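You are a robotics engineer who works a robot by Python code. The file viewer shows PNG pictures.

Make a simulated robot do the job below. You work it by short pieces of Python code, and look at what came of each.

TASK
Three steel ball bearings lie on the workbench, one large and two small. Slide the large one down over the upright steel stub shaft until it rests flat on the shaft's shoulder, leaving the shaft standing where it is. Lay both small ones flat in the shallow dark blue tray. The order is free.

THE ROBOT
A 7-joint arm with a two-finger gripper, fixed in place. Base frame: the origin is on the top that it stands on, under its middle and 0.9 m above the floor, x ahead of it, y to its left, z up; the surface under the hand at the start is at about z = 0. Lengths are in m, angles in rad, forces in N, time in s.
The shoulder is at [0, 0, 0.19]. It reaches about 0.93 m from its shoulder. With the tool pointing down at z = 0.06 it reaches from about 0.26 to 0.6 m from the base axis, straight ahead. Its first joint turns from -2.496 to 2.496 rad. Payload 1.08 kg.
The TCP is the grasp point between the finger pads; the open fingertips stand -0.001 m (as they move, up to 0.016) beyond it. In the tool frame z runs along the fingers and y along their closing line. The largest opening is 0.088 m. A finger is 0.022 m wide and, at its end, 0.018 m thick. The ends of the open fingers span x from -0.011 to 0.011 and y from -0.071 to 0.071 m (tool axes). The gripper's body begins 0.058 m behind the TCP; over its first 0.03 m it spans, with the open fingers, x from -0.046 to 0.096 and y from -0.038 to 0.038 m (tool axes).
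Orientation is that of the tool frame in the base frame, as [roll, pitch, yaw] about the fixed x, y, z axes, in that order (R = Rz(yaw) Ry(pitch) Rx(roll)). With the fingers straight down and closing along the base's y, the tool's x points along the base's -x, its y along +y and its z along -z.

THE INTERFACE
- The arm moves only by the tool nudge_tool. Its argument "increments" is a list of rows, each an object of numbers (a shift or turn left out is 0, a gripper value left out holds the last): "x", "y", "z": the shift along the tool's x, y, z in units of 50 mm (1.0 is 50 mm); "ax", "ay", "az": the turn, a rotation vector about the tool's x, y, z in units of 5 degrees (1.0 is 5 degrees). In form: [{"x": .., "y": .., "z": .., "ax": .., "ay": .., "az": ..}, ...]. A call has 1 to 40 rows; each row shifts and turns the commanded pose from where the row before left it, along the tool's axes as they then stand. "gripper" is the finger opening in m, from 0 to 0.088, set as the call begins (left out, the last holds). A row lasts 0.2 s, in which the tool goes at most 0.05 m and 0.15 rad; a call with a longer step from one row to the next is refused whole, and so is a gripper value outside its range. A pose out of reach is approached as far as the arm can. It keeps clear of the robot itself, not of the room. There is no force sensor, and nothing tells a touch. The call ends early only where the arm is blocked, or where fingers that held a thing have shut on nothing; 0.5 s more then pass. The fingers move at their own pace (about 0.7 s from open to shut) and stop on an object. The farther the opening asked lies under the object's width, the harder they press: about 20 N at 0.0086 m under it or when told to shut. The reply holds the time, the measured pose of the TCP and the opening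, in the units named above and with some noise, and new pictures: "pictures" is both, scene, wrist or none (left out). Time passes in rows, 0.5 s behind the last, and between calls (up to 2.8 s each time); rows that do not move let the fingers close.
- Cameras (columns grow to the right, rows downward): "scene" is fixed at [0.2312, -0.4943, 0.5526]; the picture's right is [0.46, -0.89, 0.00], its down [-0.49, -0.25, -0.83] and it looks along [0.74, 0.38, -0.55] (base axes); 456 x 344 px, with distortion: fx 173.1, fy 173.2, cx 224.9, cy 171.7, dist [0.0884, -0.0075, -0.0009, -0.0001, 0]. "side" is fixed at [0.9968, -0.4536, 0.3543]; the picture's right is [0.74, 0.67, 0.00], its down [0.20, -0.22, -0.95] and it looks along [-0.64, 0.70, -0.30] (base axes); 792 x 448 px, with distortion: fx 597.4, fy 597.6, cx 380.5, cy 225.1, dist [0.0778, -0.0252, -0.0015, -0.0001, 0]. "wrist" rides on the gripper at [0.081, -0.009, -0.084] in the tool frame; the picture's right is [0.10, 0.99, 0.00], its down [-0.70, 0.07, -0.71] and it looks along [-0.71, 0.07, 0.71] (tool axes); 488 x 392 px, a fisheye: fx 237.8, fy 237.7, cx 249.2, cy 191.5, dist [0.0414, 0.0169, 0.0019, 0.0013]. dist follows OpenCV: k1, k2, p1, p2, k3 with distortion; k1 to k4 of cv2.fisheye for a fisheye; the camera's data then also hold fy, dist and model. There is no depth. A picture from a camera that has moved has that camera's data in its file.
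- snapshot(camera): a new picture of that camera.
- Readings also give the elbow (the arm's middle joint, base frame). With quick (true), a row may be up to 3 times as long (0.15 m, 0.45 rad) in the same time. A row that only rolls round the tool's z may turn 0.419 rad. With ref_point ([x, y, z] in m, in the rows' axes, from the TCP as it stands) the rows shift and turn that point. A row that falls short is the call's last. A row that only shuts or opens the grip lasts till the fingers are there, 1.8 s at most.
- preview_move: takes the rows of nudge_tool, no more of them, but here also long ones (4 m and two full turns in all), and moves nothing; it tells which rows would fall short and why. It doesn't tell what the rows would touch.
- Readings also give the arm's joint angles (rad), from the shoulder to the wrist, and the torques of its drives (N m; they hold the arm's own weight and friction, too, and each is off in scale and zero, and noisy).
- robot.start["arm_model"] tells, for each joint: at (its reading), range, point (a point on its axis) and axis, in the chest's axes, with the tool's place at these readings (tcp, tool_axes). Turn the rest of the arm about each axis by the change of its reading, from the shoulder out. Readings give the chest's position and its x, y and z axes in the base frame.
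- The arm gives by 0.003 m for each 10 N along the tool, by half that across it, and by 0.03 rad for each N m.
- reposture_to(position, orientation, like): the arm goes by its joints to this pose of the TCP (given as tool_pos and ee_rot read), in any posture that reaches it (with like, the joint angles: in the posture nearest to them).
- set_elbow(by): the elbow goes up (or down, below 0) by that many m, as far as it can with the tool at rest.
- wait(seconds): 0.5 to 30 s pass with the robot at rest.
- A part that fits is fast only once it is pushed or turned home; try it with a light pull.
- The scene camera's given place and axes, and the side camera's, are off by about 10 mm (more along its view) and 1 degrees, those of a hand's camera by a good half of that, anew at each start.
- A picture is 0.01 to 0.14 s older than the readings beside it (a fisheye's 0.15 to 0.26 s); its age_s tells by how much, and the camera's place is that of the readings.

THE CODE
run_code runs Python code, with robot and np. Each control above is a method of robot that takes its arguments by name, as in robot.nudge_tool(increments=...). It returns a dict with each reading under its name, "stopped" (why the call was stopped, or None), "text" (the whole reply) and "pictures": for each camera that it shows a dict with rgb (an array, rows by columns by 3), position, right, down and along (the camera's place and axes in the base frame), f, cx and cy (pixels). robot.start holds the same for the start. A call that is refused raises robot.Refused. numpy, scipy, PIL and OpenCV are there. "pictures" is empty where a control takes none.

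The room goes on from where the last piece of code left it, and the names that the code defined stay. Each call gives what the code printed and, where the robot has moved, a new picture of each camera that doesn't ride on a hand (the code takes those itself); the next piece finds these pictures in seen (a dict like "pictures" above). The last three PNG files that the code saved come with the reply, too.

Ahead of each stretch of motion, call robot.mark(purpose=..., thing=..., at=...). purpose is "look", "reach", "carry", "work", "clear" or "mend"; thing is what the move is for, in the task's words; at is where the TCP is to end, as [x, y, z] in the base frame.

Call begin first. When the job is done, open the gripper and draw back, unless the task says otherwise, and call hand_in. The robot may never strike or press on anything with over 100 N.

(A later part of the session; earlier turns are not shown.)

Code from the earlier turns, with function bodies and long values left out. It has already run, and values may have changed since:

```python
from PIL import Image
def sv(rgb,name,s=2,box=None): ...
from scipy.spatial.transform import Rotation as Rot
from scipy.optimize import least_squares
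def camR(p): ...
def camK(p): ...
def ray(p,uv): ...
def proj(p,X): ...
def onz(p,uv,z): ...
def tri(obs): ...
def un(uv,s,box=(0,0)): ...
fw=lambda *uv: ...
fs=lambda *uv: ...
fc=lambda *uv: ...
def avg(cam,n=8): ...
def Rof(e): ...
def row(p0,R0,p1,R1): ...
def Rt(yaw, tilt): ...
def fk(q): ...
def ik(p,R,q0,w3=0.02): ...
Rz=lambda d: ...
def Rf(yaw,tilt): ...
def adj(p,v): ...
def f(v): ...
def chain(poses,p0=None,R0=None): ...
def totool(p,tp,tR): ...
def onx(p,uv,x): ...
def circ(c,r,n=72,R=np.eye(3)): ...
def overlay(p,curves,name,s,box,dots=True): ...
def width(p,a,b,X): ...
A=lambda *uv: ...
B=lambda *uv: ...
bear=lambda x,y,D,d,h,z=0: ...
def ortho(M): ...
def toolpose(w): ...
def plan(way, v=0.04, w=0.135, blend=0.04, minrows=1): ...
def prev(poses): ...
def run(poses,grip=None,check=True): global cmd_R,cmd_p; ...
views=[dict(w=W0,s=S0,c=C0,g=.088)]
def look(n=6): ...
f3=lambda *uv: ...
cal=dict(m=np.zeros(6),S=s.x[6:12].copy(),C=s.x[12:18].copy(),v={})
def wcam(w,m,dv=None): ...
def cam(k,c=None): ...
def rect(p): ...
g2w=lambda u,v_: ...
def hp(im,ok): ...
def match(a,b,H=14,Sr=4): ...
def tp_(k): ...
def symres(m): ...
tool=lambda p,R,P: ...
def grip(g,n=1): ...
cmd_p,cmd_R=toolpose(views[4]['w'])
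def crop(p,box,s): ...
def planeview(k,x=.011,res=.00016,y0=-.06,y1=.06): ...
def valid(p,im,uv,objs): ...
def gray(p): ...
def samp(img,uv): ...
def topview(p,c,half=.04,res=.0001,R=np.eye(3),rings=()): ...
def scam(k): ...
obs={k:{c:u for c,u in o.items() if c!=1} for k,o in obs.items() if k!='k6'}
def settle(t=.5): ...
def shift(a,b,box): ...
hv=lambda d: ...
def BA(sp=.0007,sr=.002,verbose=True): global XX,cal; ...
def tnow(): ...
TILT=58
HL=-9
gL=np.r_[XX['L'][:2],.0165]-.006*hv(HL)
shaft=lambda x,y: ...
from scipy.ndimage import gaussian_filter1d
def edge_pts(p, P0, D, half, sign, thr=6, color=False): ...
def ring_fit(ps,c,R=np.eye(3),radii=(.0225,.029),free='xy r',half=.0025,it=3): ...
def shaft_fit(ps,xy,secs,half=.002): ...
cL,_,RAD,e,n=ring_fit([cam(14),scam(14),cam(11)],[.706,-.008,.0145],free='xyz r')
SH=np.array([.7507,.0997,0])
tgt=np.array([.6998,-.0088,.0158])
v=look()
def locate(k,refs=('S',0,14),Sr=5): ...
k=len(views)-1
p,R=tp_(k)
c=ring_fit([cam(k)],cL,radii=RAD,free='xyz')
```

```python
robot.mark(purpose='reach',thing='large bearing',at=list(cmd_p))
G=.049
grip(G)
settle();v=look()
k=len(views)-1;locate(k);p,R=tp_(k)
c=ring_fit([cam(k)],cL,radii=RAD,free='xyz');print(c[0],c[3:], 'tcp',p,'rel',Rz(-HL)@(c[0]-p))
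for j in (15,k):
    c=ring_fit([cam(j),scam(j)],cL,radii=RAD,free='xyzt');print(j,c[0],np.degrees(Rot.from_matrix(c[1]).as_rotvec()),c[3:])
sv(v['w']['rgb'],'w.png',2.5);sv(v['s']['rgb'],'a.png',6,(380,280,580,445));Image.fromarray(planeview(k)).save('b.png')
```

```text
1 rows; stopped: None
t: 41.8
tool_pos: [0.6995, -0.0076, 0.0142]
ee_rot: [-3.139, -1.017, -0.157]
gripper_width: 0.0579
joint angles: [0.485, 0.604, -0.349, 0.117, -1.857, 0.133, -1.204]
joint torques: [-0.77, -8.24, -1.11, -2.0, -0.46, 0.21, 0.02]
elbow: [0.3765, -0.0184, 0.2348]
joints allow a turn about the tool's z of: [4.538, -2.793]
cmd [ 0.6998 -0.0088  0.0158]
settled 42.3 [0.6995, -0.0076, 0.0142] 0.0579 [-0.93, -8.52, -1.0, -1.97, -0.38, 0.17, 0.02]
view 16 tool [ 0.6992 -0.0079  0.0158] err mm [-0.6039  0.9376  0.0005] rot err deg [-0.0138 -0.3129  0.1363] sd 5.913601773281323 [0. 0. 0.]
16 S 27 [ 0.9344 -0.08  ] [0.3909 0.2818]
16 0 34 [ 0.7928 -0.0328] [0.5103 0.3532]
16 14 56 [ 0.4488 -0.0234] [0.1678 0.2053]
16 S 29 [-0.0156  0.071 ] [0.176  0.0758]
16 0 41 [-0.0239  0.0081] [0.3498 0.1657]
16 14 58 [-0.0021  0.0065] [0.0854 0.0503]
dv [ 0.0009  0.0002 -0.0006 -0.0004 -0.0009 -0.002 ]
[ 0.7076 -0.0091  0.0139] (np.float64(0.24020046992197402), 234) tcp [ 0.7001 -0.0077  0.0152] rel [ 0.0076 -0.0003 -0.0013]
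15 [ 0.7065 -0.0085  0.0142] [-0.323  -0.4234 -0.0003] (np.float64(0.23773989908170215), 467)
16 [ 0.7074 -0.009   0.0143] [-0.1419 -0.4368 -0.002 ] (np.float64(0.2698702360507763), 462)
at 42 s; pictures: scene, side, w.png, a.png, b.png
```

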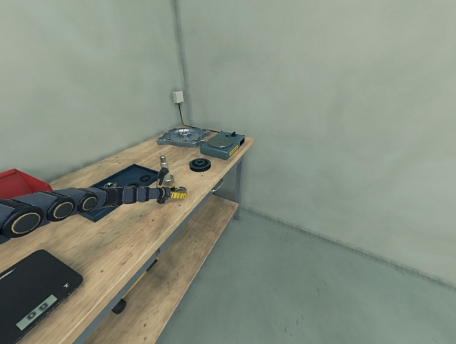

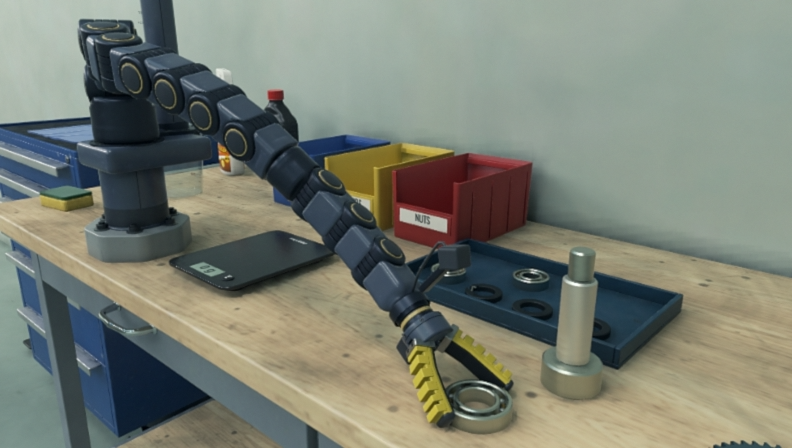

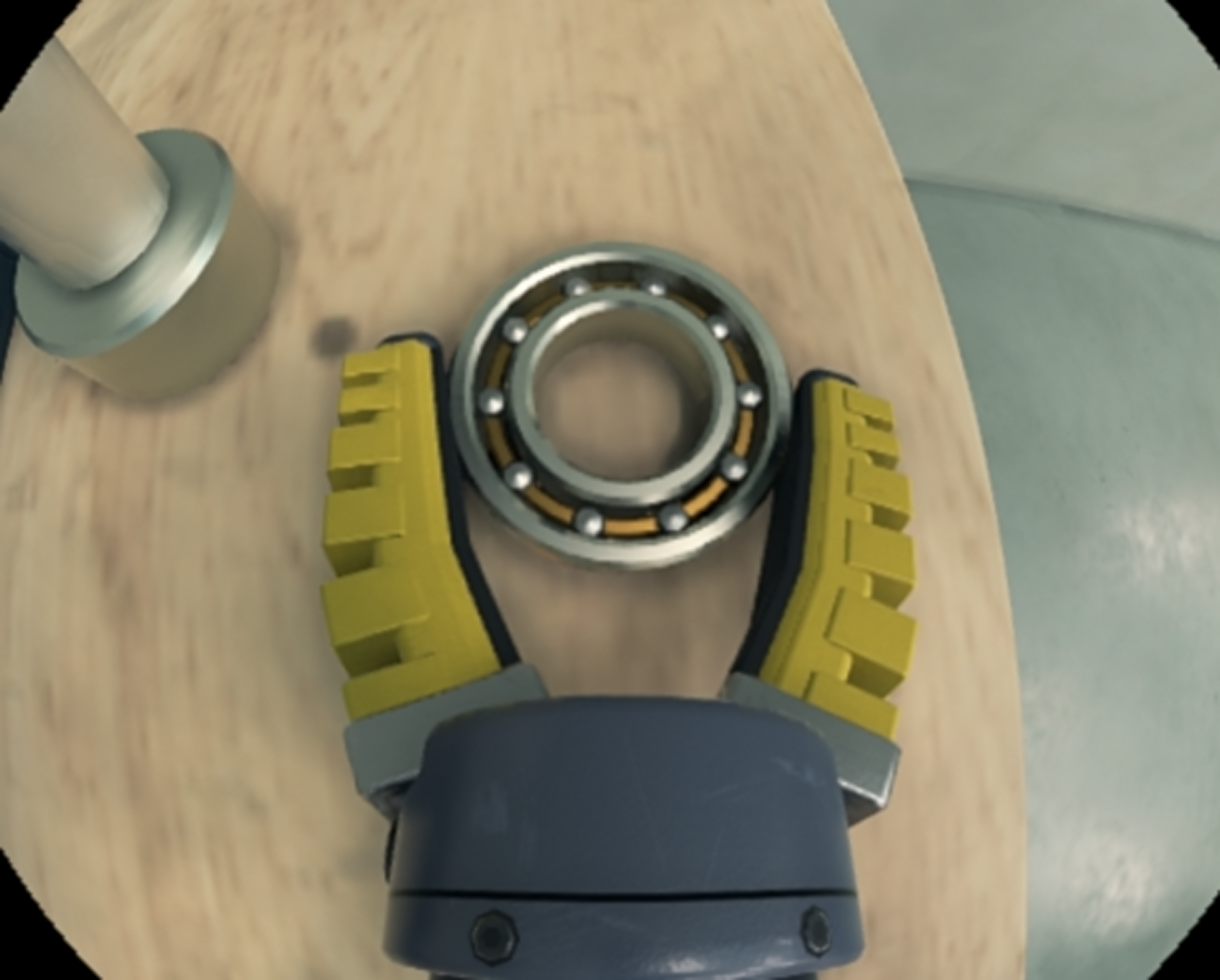

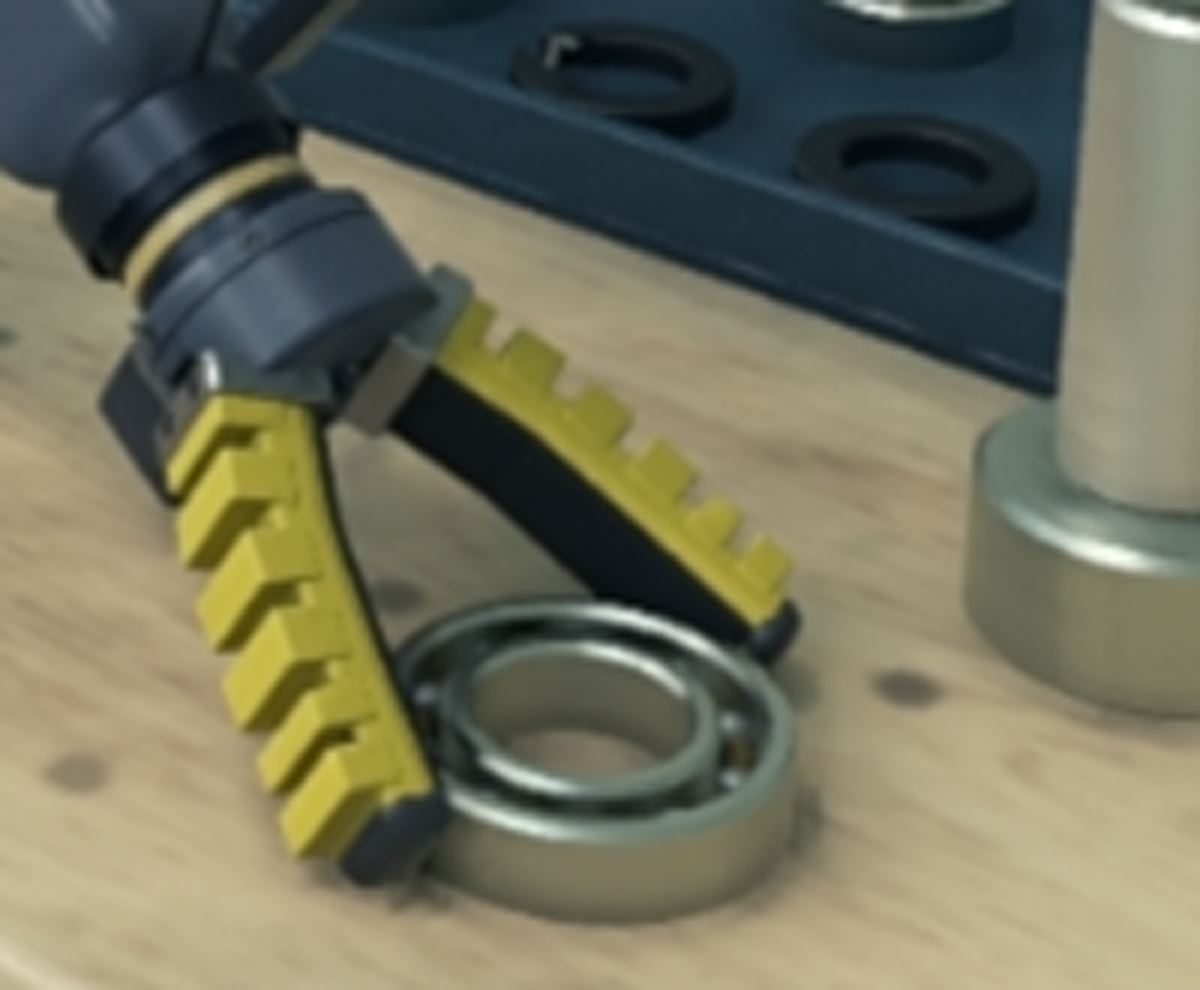

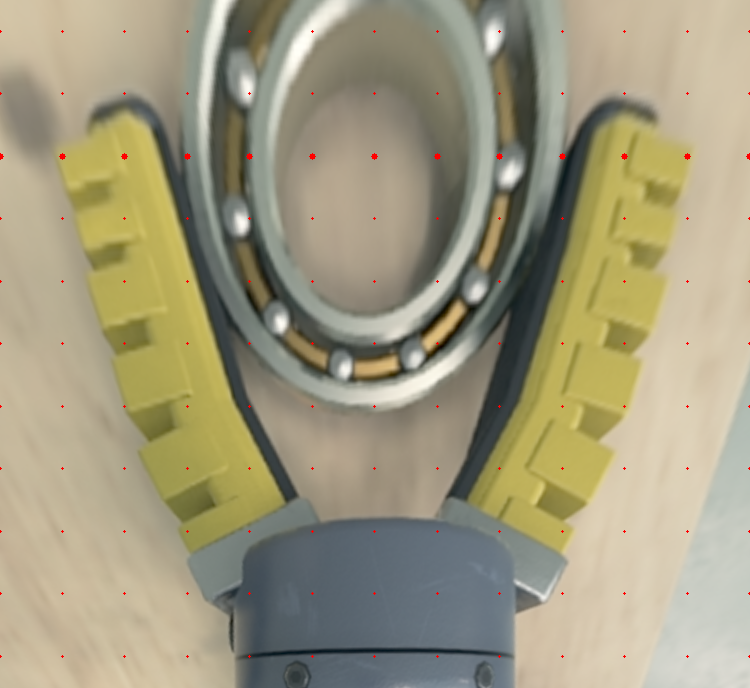

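```python
p,R=tp_(16);c0=ring_fit([cam(16),scam(16)],cL,radii=RAD,free='xyz')[0]
Bp=R.T@(c0-p);BR=R.T.copy()   # bearing's top face in the tool frame
def held(k,useS=True):
    p,R=tp_(k);c=ring_fit([cam(k)]+([scam(k)] if useS else []),p+R@Bp,R@BR,radii=RAD,free='xyzt',it=4)
    print('bearing',c[0],'normal deg',np.degrees(c[1][:2,2]),'pred',p+R@Bp,np.degrees((R@BR)[:2,2]),c[3:]);return c
tgt=cmd_p+[0,0,.013]
robot.mark(purpose='carry',thing='large bearing',at=list(tgt))
run(plan([(tgt,cmd_R)],v=.012),grip=G)
a=avg('wrist',4)
settle(1.);v=look();k=len(views)-1;locate(k)
sv(v['w']['rgb'],'w.png',2.5);sv(v['s']['rgb'],'a.png',6,(380,280,580,445))
held(k);held(k,False);held(16,False)
BOX=(200,113,298,210)
print(shift(views[16]['w'],v['w'],BOX),shift(a,v['w'],BOX))
```

```text
3 rows; stopped: None
t: 43.3
tool_pos: [0.6982, -0.0074, 0.0292]
ee_rot: [-3.139, -1.017, -0.159]
gripper_width: 0.057
joint angles: [0.504, 0.583, -0.368, 0.131, -1.838, 0.133, -1.182]
joint torques: [-0.88, -11.21, -1.94, -4.88, -0.56, 0.51, 0.02]
elbow: [0.378, -0.0208, 0.251]
joints allow a turn about the tool's z of: [4.538, -2.793]
cmd [ 0.6998 -0.0088  0.0288]
settled 44.3 [0.6969, -0.0078, 0.0285] 0.057 [-1.35, -11.64, -1.63, -4.96, -0.54, 0.26, -0.01]
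view 17 tool [ 0.6983 -0.0081  0.03  ] err mm [-1.5454  0.7451  1.1784] rot err deg [ 0.0643 -0.3032  0.0362] sd 5.334533183490396 [0. 0. 0.]
17 S 27 [ 0.2392 -0.5863] [0.606  0.4089]
17 0 33 [ 0.0803 -0.3891] [0.6081 0.5006]
17 14 67 [-0.3097 -0.2942] [0.3085 0.3464]
17 S 28 [-0.0714  0.0257] [0.1421 0.1258]
17 0 41 [-0.0276  0.0008] [0.2941 0.1799]
17 14 68 [ 0.0028 -0.0058] [0.1278 0.0658]
dv [ 0.0004 -0.0002 -0.0009 -0.0008 -0.0009 -0.0004]
bearing [ 0.7051 -0.0096  0.0271] normal deg [4.7212 3.971 ] pred [ 0.7059 -0.0096  0.0282] [ 0.0068 -0.0534] (np.float64(0.4123660343597658), 333)
bearing [ 0.7052 -0.0087  0.0215] normal deg [-8.2933  6.2591] pred [ 0.7059 -0.0096  0.0282] [ 0.0068 -0.0534] (np.float64(0.44852471587948983), 194)
bearing [ 0.7075 -0.0093  0.0135] normal deg [-1.5328 -0.6839] pred [ 0.7074 -0.0091  0.0143] [0. 0.] (np.float64(0.23191146755994693), 237)
(0.7088710554390976, array([-1.9037, -0.4072]), array([ 0.9529, -0.0067,  0.0176,  0.8275], dtype=float32)) (0.9893975573603702, array([-0.0192,  0.0009]), array([ 0.9966, -0.0027,  0.0042,  0.9805], dtype=float32))
at 44 s; pictures: scene, side, w.png, a.png
```

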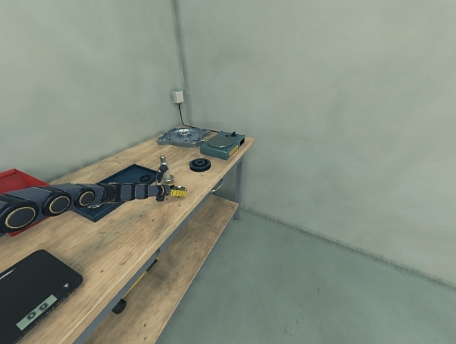

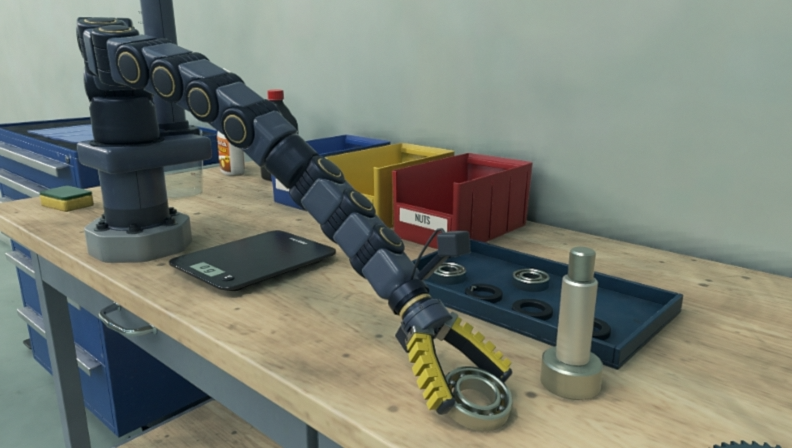

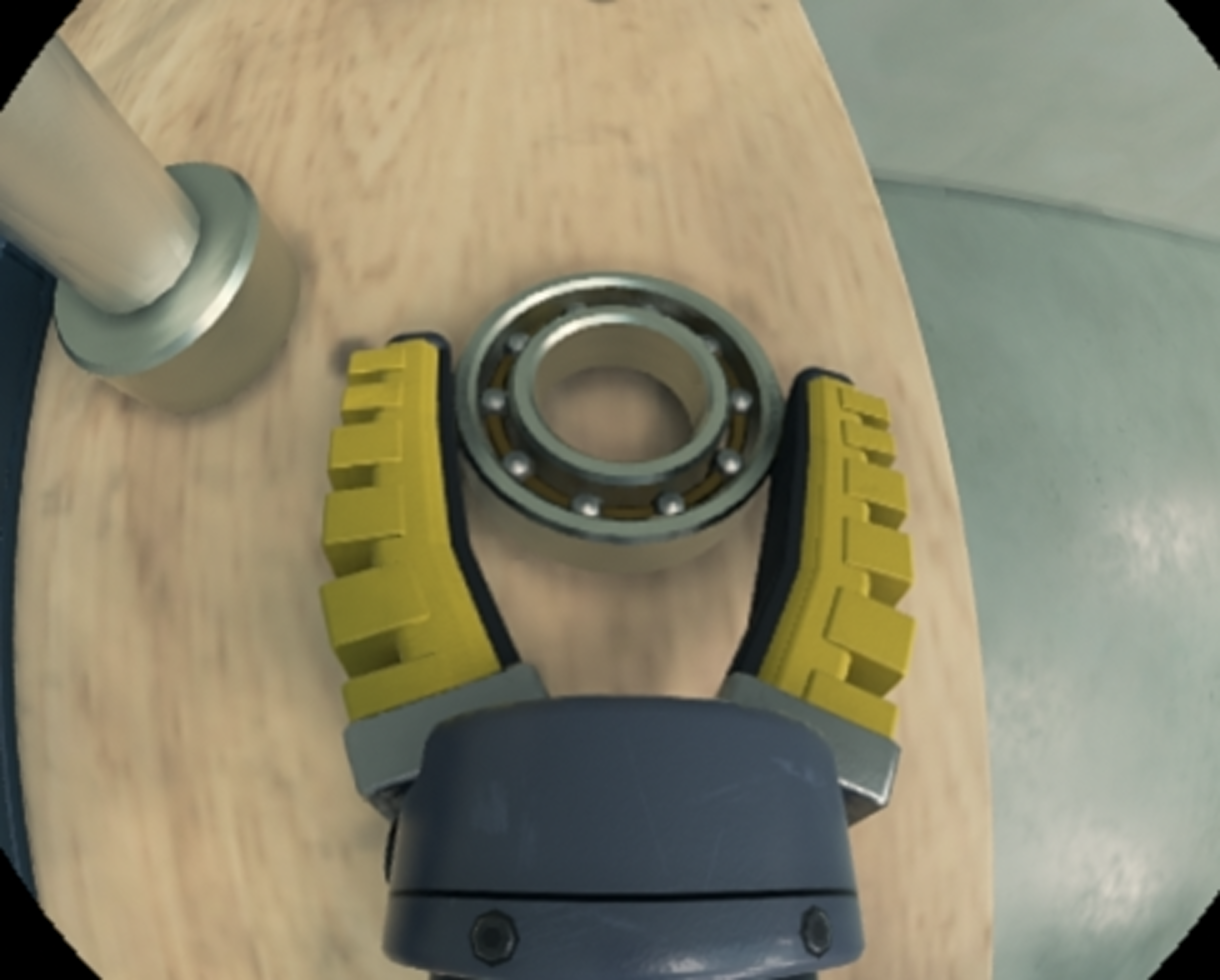

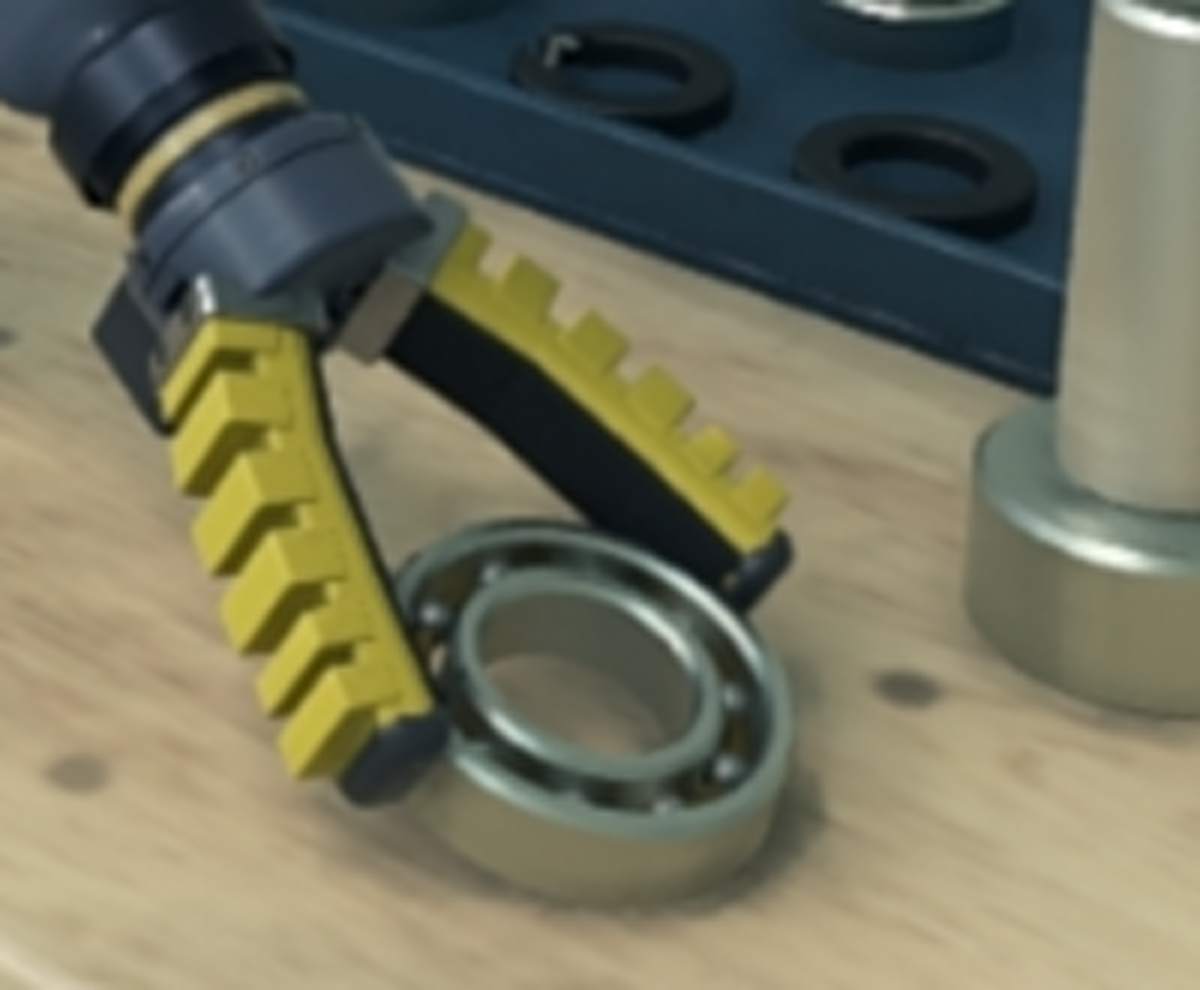

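```python
def held(k,guess=None,useS=True,quiet=False):
    p,R=tp_(k);best=None
    for al in (np.arange(0,50,6) if guess is None else [guess]):
        Q=Rot.from_rotvec(np.radians(al)*np.array([0,-1,0])).as_matrix();piv=np.array([-.001,0,.001])
        try: c=ring_fit([cam(k)]+([scam(k)] if useS else []),p+R@(piv+Q@(Bp-piv)),R@Q@BR,radii=RAD,free='xyzt',it=5)
        except Exception as e: continue
        if best is None or c[3]/c[4]<best[3]/best[4]:best=c
    c=best;n=R.T@c[1][:,2]
    if not quiet: print('bearing',c[0],'normal deg',np.degrees(np.arcsin(c[1][:2,2])),'in tool',R.T@(c[0]-p),np.degrees(np.arcsin(n[1:])),c[3:])
    return c
c=held(17);print('lowest',circ(c[0]-.0143*c[1][:,2],.0335,R=c[1])[:,2].min())
def bmodel(c):
    n=c[1][:,2];return [circ(c[0]+z*n,r,R=c[1]) for z in (.0007,-.0143) for r in (.034,.0175)]
overlay(scam(17),bmodel(c),'a.png',8,(420,340,540,445))
for h in (-20,-12,-5,0,7,15):
    q=SH-.009*hv(h);g=cmd_p*[1,1,0]
    P=[(g+[0,0,z],Rf(HL,t)) for z,t in ((.045,66),(.07,72),(.1,78),(.13,84),(.165,90))]+[(g*(1-u)+q*u+[0,0,.165+.012*u],Rf(HL*(1-u)+h*u,90)) for u in (.25,.5,.75,1)]+[(q+[0,0,z],Rf(h,t)) for z,t in ((.16,90),(.145,90),(.13,90),(.115,90),(.1,90),(.085,90),(.07,88),(.058,82),(.044,78))]
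    print(h,len(P),prev(P))
```

```text
bearing [ 0.7084 -0.0094  0.0232] normal deg [16.6238 -0.9503] in tool [ 0.0001 -0.0003  0.0114] [ -1.6918 -15.0674] (np.float64(0.27420953502813383), 440)
lowest -8.949625966884686e-05
-20 18 would fall short: row 13, 14, 15, 16 (row 13: joint 2 at its end (1 is at the shoulder); short by 0.016 m and 0.0 rad; no clear posture reaches the last pose from here; it does with the tool turned by [0.105, 0.157, 0.175] rad about the base axes)
-12 18 would fall short: row 15, 16 (row 15: joint 2 at its end (1 is at the shoulder); short by 0.011 m and 0.0 rad; no clear posture reaches the last pose from here; it does with the tool turned by [0.052, -0.017, 0.262] rad about the base axes)
-5 18 every row is in reach
0 18 every row is in reach
7 18 would fall short: row 13, 15 (row 13: joint 2, 5 at its end (1 is at the shoulder); short by 0.016 m and 0.017 rad; another posture of the arm reaches the last pose)
15 18 would fall short: row 9, 11, 13, 15 (row 9: joint 2, 5 at its end (1 is at the shoulder); short by 0.028 m and 0.105 rad; another posture of the arm reaches the last pose)
at 44 s; pictures: scene, side, a.png
```

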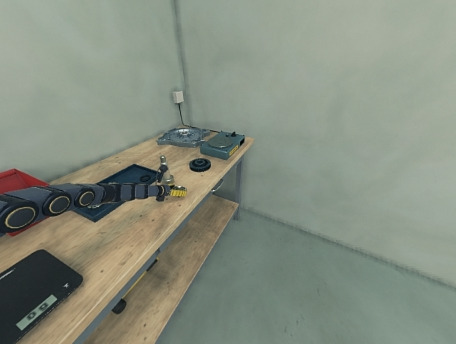

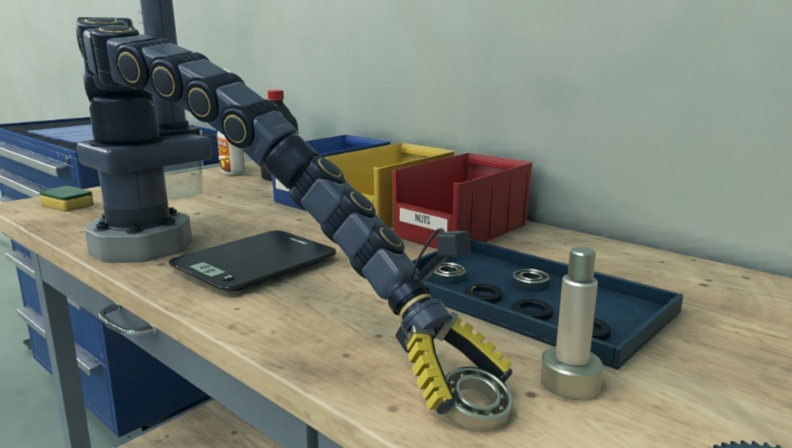

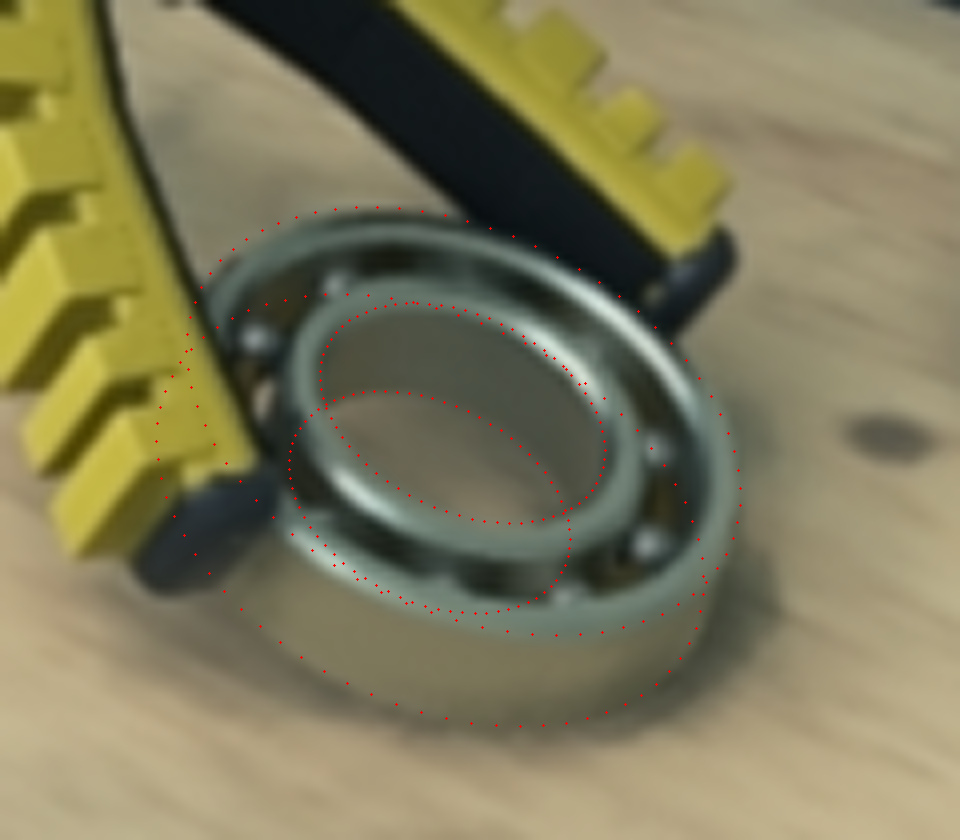

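```python
print('Bp',Bp)
settle(1.);b=avg('wrist',4);print(shift(views[17]['w'],b,BOX))
robot.mark(purpose='mend',thing='large bearing',at=list(cmd_p))
grip(0.)
settle();v=look();k=len(views)-1;cal['v'][k]=cal['v'][17]
print(shift(b,v['w'],BOX));held(k,16)
Image.fromarray(np.vstack([np.hstack([planeview(16),planeview(17)]),np.hstack([planeview(11),planeview(k)])])).save('b.png')
```

```text
Bp [0.0031 0.0002 0.0068]
settled 45.3 [0.697, -0.0077, 0.0285] 0.057 [-1.05, -11.39, -1.5, -4.36, -0.49, 0.32, 0.01]
(0.9984267199158229, array([ 0.0053, -0.0719]), array([ 0.9996, -0.0002, -0.0007,  1.0016], dtype=float32))
1 rows; stopped: None
t: 45.7
tool_pos: [0.697, -0.0077, 0.0285]
ee_rot: [-3.139, -1.017, -0.157]
gripper_width: 0.057
joint angles: [0.504, 0.585, -0.368, 0.131, -1.838, 0.134, -1.182]
joint torques: [-1.31, -11.18, -1.85, -4.76, -0.54, 0.29, 0.01]
elbow: [0.3795, -0.0211, 0.2525]
joints allow a turn about the tool's z of: [4.538, -2.793]
cmd [ 0.6998 -0.0088  0.0288]
settled 46.2 [0.697, -0.0077, 0.0285] 0.057 [-1.02, -11.38, -1.64, -4.98, -0.56, 0.35, 0.05]
view 18 tool [ 0.6983 -0.008   0.03  ] err mm [-1.5436  0.7649  1.1766] rot err deg [ 0.0721 -0.303   0.0458] sd 7.0738071864249035 [0. 0. 0.]
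(0.9993816067672235, array([ 0.0059, -0.0146]), array([ 1.    , -0.0003,  0.0001,  1.0001], dtype=float32))
bearing [ 0.7086 -0.0095  0.0232] normal deg [15.5797 -1.1999] in tool [ 0.0003 -0.0003  0.0116] [ -1.2935 -16.065 ] (np.float64(0.296510850947479), 449)
at 46 s; pictures: scene, side, b.png
```

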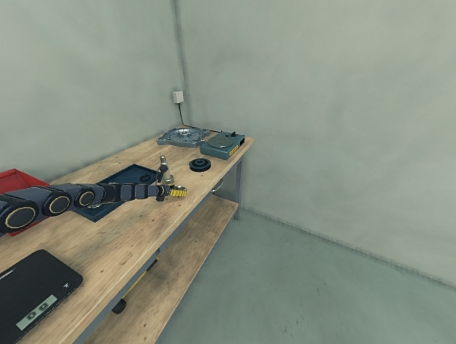

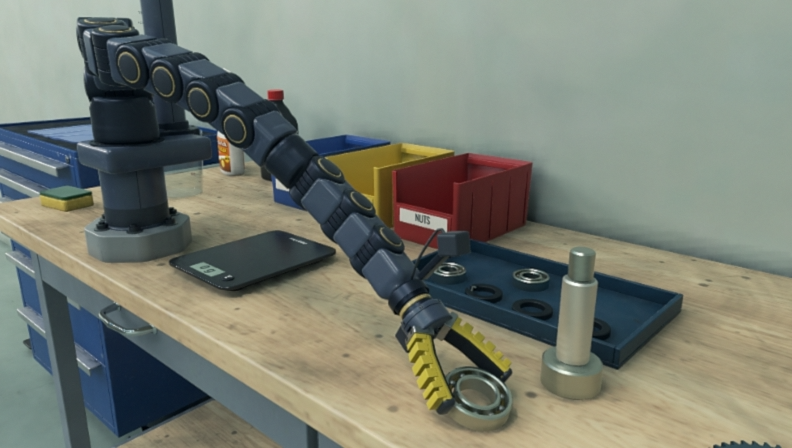

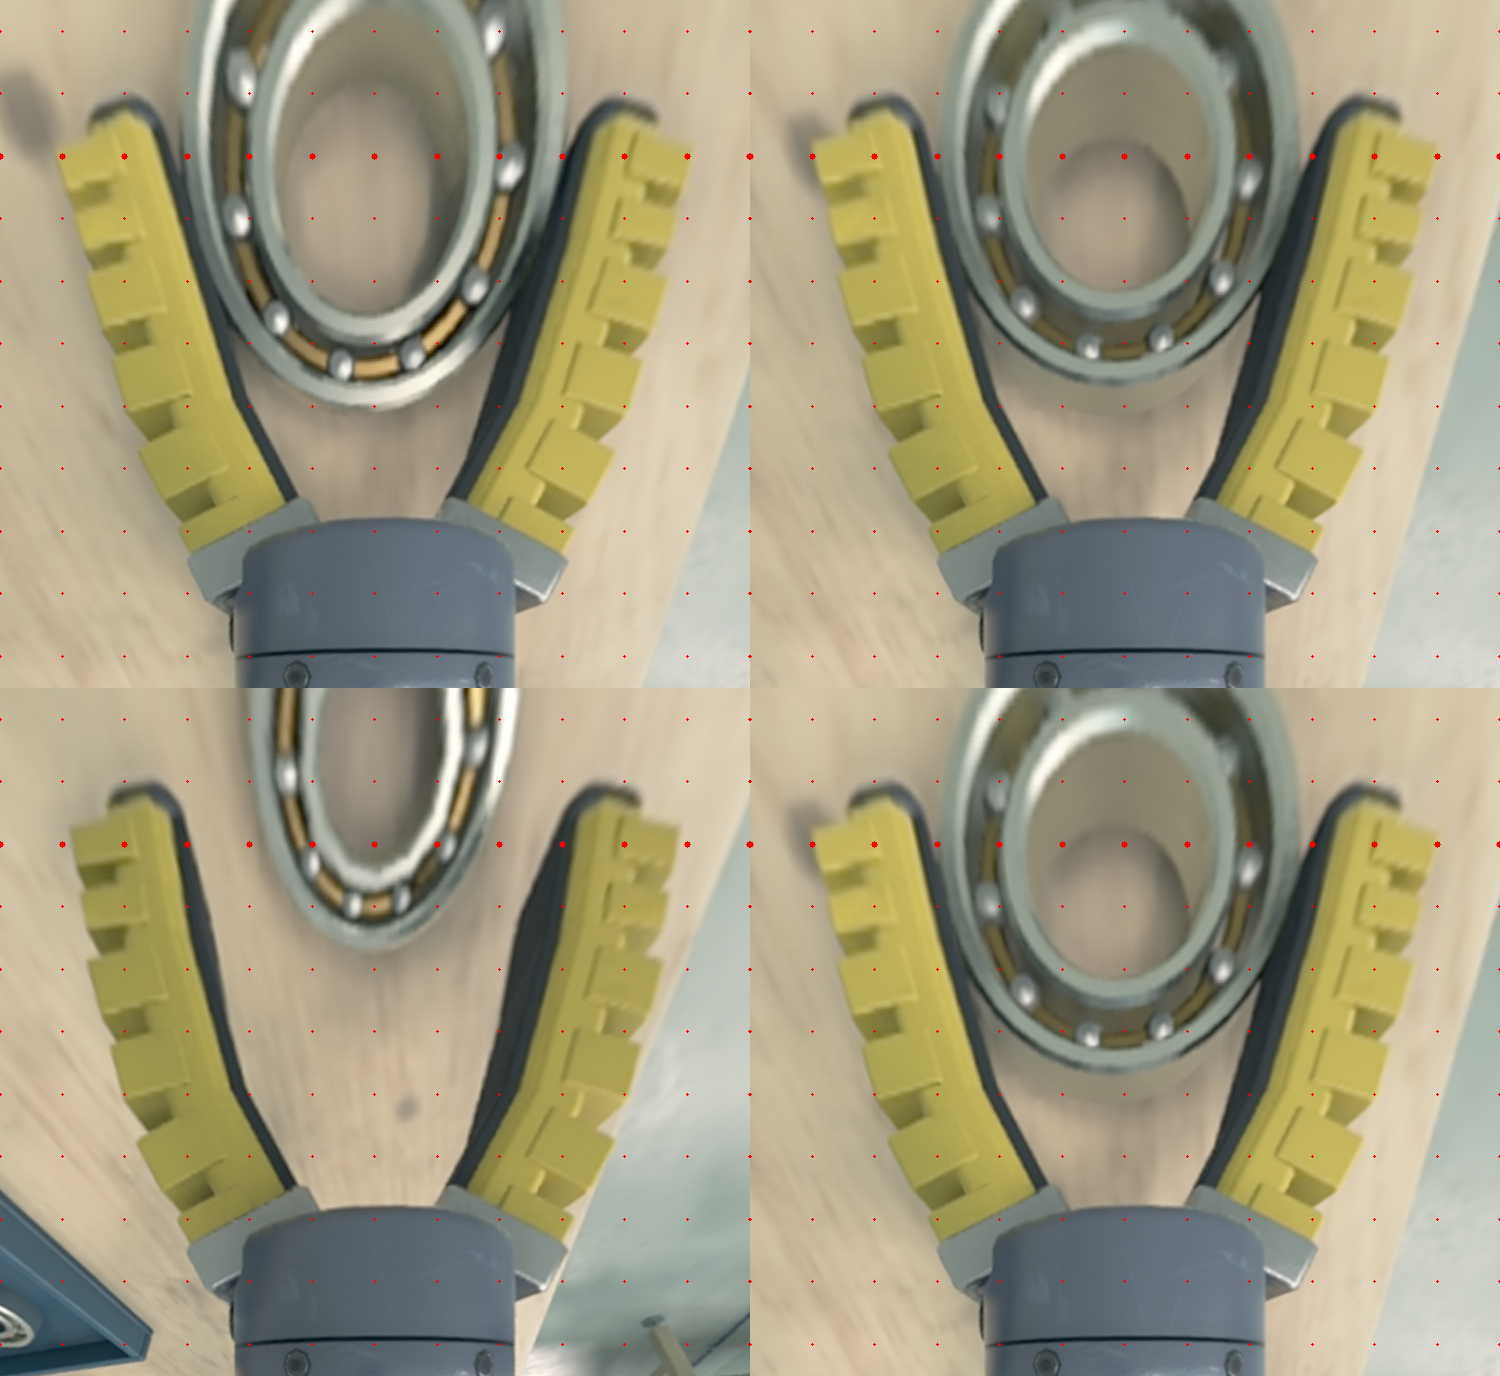

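```python
ims=[]
def boxm(p,R,x0=-.046,z0=-.072,hw=.012):
    E=[]
    for y in (-hw,hw):
        E+=[[x0,y,z] for z in np.linspace(z0,z0-.025,12)]+[[x,y,z0] for x in np.linspace(x0,-.026,10)]
    E+=[[x0,y,z0] for y in np.linspace(-hw,hw,10)]
    return tool(p,R,E)
for k in (0,5,13,16):
    p,R=tp_(k);u=proj(cam('S'),tool(p,R,[-.04,0,-.08])).astype(int);b=(u[0]-22,max(u[1]-25,0),u[0]+22,max(u[1]-25,0)+50)
    q=scam(k);q['rgb']=255*(q['rgb']/255)**.7
    ims.append(overlay(q,[boxm(p,R)],None,9,b))
Image.fromarray(np.hstack(ims)).save('a.png')
TILT=64
g=np.array([.7085,-.0095,0])+.005*hv(HL)
for h in (-8,-3,2):
    q=SH+.005*hv(h)
    P=[(cmd_p*[1,1,0]+[0,0,.0175],Rf(HL,TILT)),(g+[0,0,.0145],Rf(HL,TILT))]+[(g+[0,0,z],Rf(HL,TILT)) for z in (.03,.06,.1,.13,.16)]+[(g*(1-u)+q*u+[0,0,.16+.016*u],Rf(HL*(1-u)+h*u,TILT)) for u in (.25,.5,.75,1)]+[(q+[0,0,z],Rf(h,TILT)) for z in np.linspace(.165,.040,10)]
    print(h,len(P),prev(P))
```

```text
-8 21 would fall short: row 20, 21 (row 20: joint 2 at its end (1 is at the shoulder); short by 0.016 m and 0.0 rad; no clear posture reaches the last pose from here)
-3 21 would fall short: row 21 (row 21: joint 2 at its end (1 is at the shoulder); short by 0.015 m and 0.0 rad; no clear posture reaches the last pose from here)
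2 21 would fall short: row 21 (row 21: joint 2 at its end (1 is at the shoulder); short by 0.007 m and 0.0 rad; no clear posture reaches the last pose from here)
at 46 s; pictures: scene, side, a.png
```

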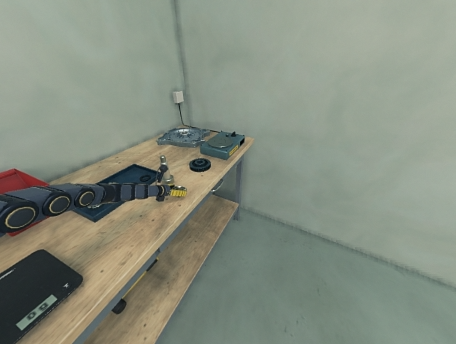

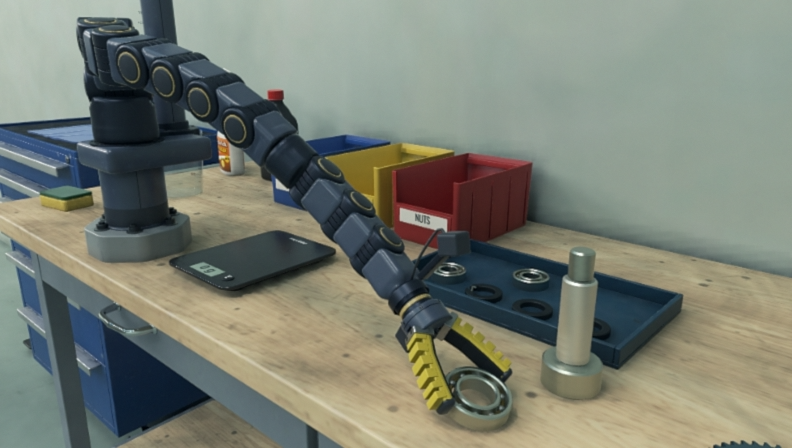

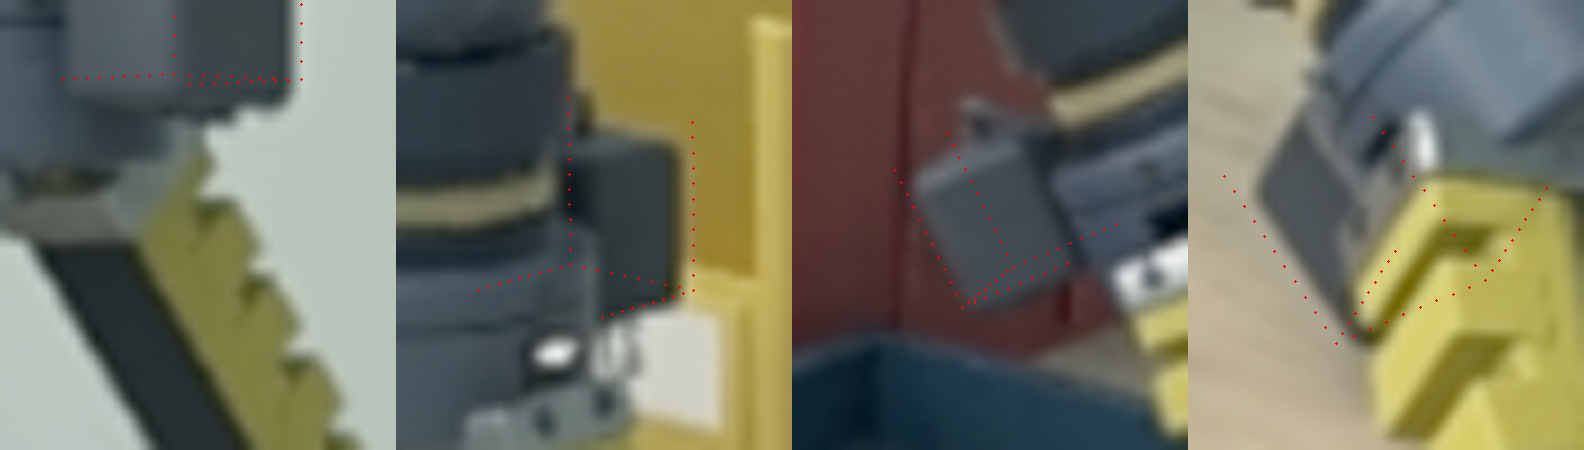

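```python
TILT=64.5
tgt=cmd_p*[1,1,0]+[-.002,0,.0178]
robot.mark(purpose='mend',thing='large bearing',at=list(tgt))
run(plan([(tgt,Rf(HL,TILT))],v=.012,w=.06),grip=.049);tnow()
a=avg('wrist',4);sv(a['rgb'],'b.png',2)
grip(.074)
settle();v=look();k=len(views)-1;locate(k)
p,R=tp_(k);print('tcp',p)
c=min([ring_fit([cam(k),scam(k)],cL+[dx,0,0],radii=RAD,free='xyz',it=4) for dx in (0,.003,.006,.009)],key=lambda c:c[3]/c[4]);print(c[0],c[3:]);cL=c[0];XX['L'][:2]=cL[:2]
sv(v['w']['rgb'],'w.png',2);sv(v['s']['rgb'],'a.png',6,(380,280,580,445))
g=cL*[1,1,0]+.005*hv(HL)
for h in (2,4,6,8,10):
    q=SH+.005*hv(h)
    P=[(g+[0,0,.0145],Rf(HL,TILT))]+[(g+[0,0,z],Rf(HL,TILT)) for z in (.03,.06,.1,.13,.16)]+[(g*(1-u)+q*u+[0,0,.16+.016*u],Rf(HL*(1-u)+h*u,TILT)) for u in (.25,.5,.75,1)]+[(q+[0,0,z],Rf(h,TILT)) for z in np.linspace(.165,.040,10)]
    print(h,len(P),prev(P))
```

```text
4 rows; stopped: None
t: 47.4
tool_pos: [0.6977, -0.0099, 0.0172]
ee_rot: [-3.132, -1.128, -0.167]
gripper_width: 0.0566
joint angles: [0.628, 0.648, -0.428, 0.098, -2.112, 0.168, -1.086]
joint torques: [-1.28, -10.64, -2.2, -4.35, -0.54, 0.72, 0.04]
elbow: [0.3635, -0.0307, 0.2163]
joints allow a turn about the tool's z of: [4.014, -2.793]
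cmd [ 0.6978 -0.0088  0.0178]
now [ 0.6975 -0.0105  0.0182] err mm [-0.3  -1.68  0.44] deg [ 0.13 -0.36  0.05]
1 rows; stopped: None
t: 48.0
tool_pos: [0.6978, -0.0101, 0.0175]
ee_rot: [-3.132, -1.13, -0.167]
gripper_width: 0.0754
joint angles: [0.628, 0.648, -0.428, 0.098, -2.112, 0.168, -1.086]
joint torques: [-1.18, -7.67, -2.45, -2.37, -0.47, 0.17, 0.0]
elbow: [0.3635, -0.0307, 0.2163]
joints allow a turn about the tool's z of: [4.014, -2.793]
cmd [ 0.6978 -0.0088  0.0178]
settled 48.5 [0.6977, -0.0099, 0.0172] 0.0754 [-0.81, -7.6, -2.45, -2.38, -0.52, 0.17, 0.01]
view 19 tool [ 0.6976 -0.0105  0.0182] err mm [-0.2445 -1.6842  0.4261] rot err deg [ 0.135  -0.3383  0.0435] sd 5.030633244845333 [0. 0. 0.]
19 S 27 [0.2987 1.1518] [0.1719 0.1643]
19 0 37 [0.2725 0.9693] [0.2886 0.2426]
19 14 63 [0.414  0.8501] [0.0971 0.1303]
19 S 30 [-0.0331  0.0335] [0.1153 0.0682]
19 0 41 [ 0.0046 -0.027 ] [0.3126 0.148 ]
19 14 66 [ 0.01   -0.0054] [0.0996 0.0713]
dv [ 0.0001  0.001   0.0002  0.0002 -0.0002 -0.0013]
tcp [ 0.6977 -0.0095  0.0184]
[ 0.7086 -0.0113  0.0145] (np.float64(0.2386858263007021), 466)
2 20 would fall short: row 20 (row 20: joint 2 at its end (1 is at the shoulder); short by 0.009 m and 0.0 rad; no clear posture reaches the last pose from here)
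4 20 would fall short: row 20 (row 20: joint 2 at its end (1 is at the shoulder); short by 0.005 m and 0.0 rad; no clear posture reaches the last pose from here)
6 20 would fall short: row 20 (row 20: joint 2 at its end (1 is at the shoulder); short by 0.004 m and 0.0 rad; no clear posture reaches the last pose from here)
8 20 every row is in reach
10 20 would fall short: row 20 (row 20: joint 2 at its end (1 is at the shoulder); short by 0.004 m and 0.0 rad; no clear posture reaches the last pose from here)
at 49 s; pictures: scene, side, b.png, w.png, a.png
```

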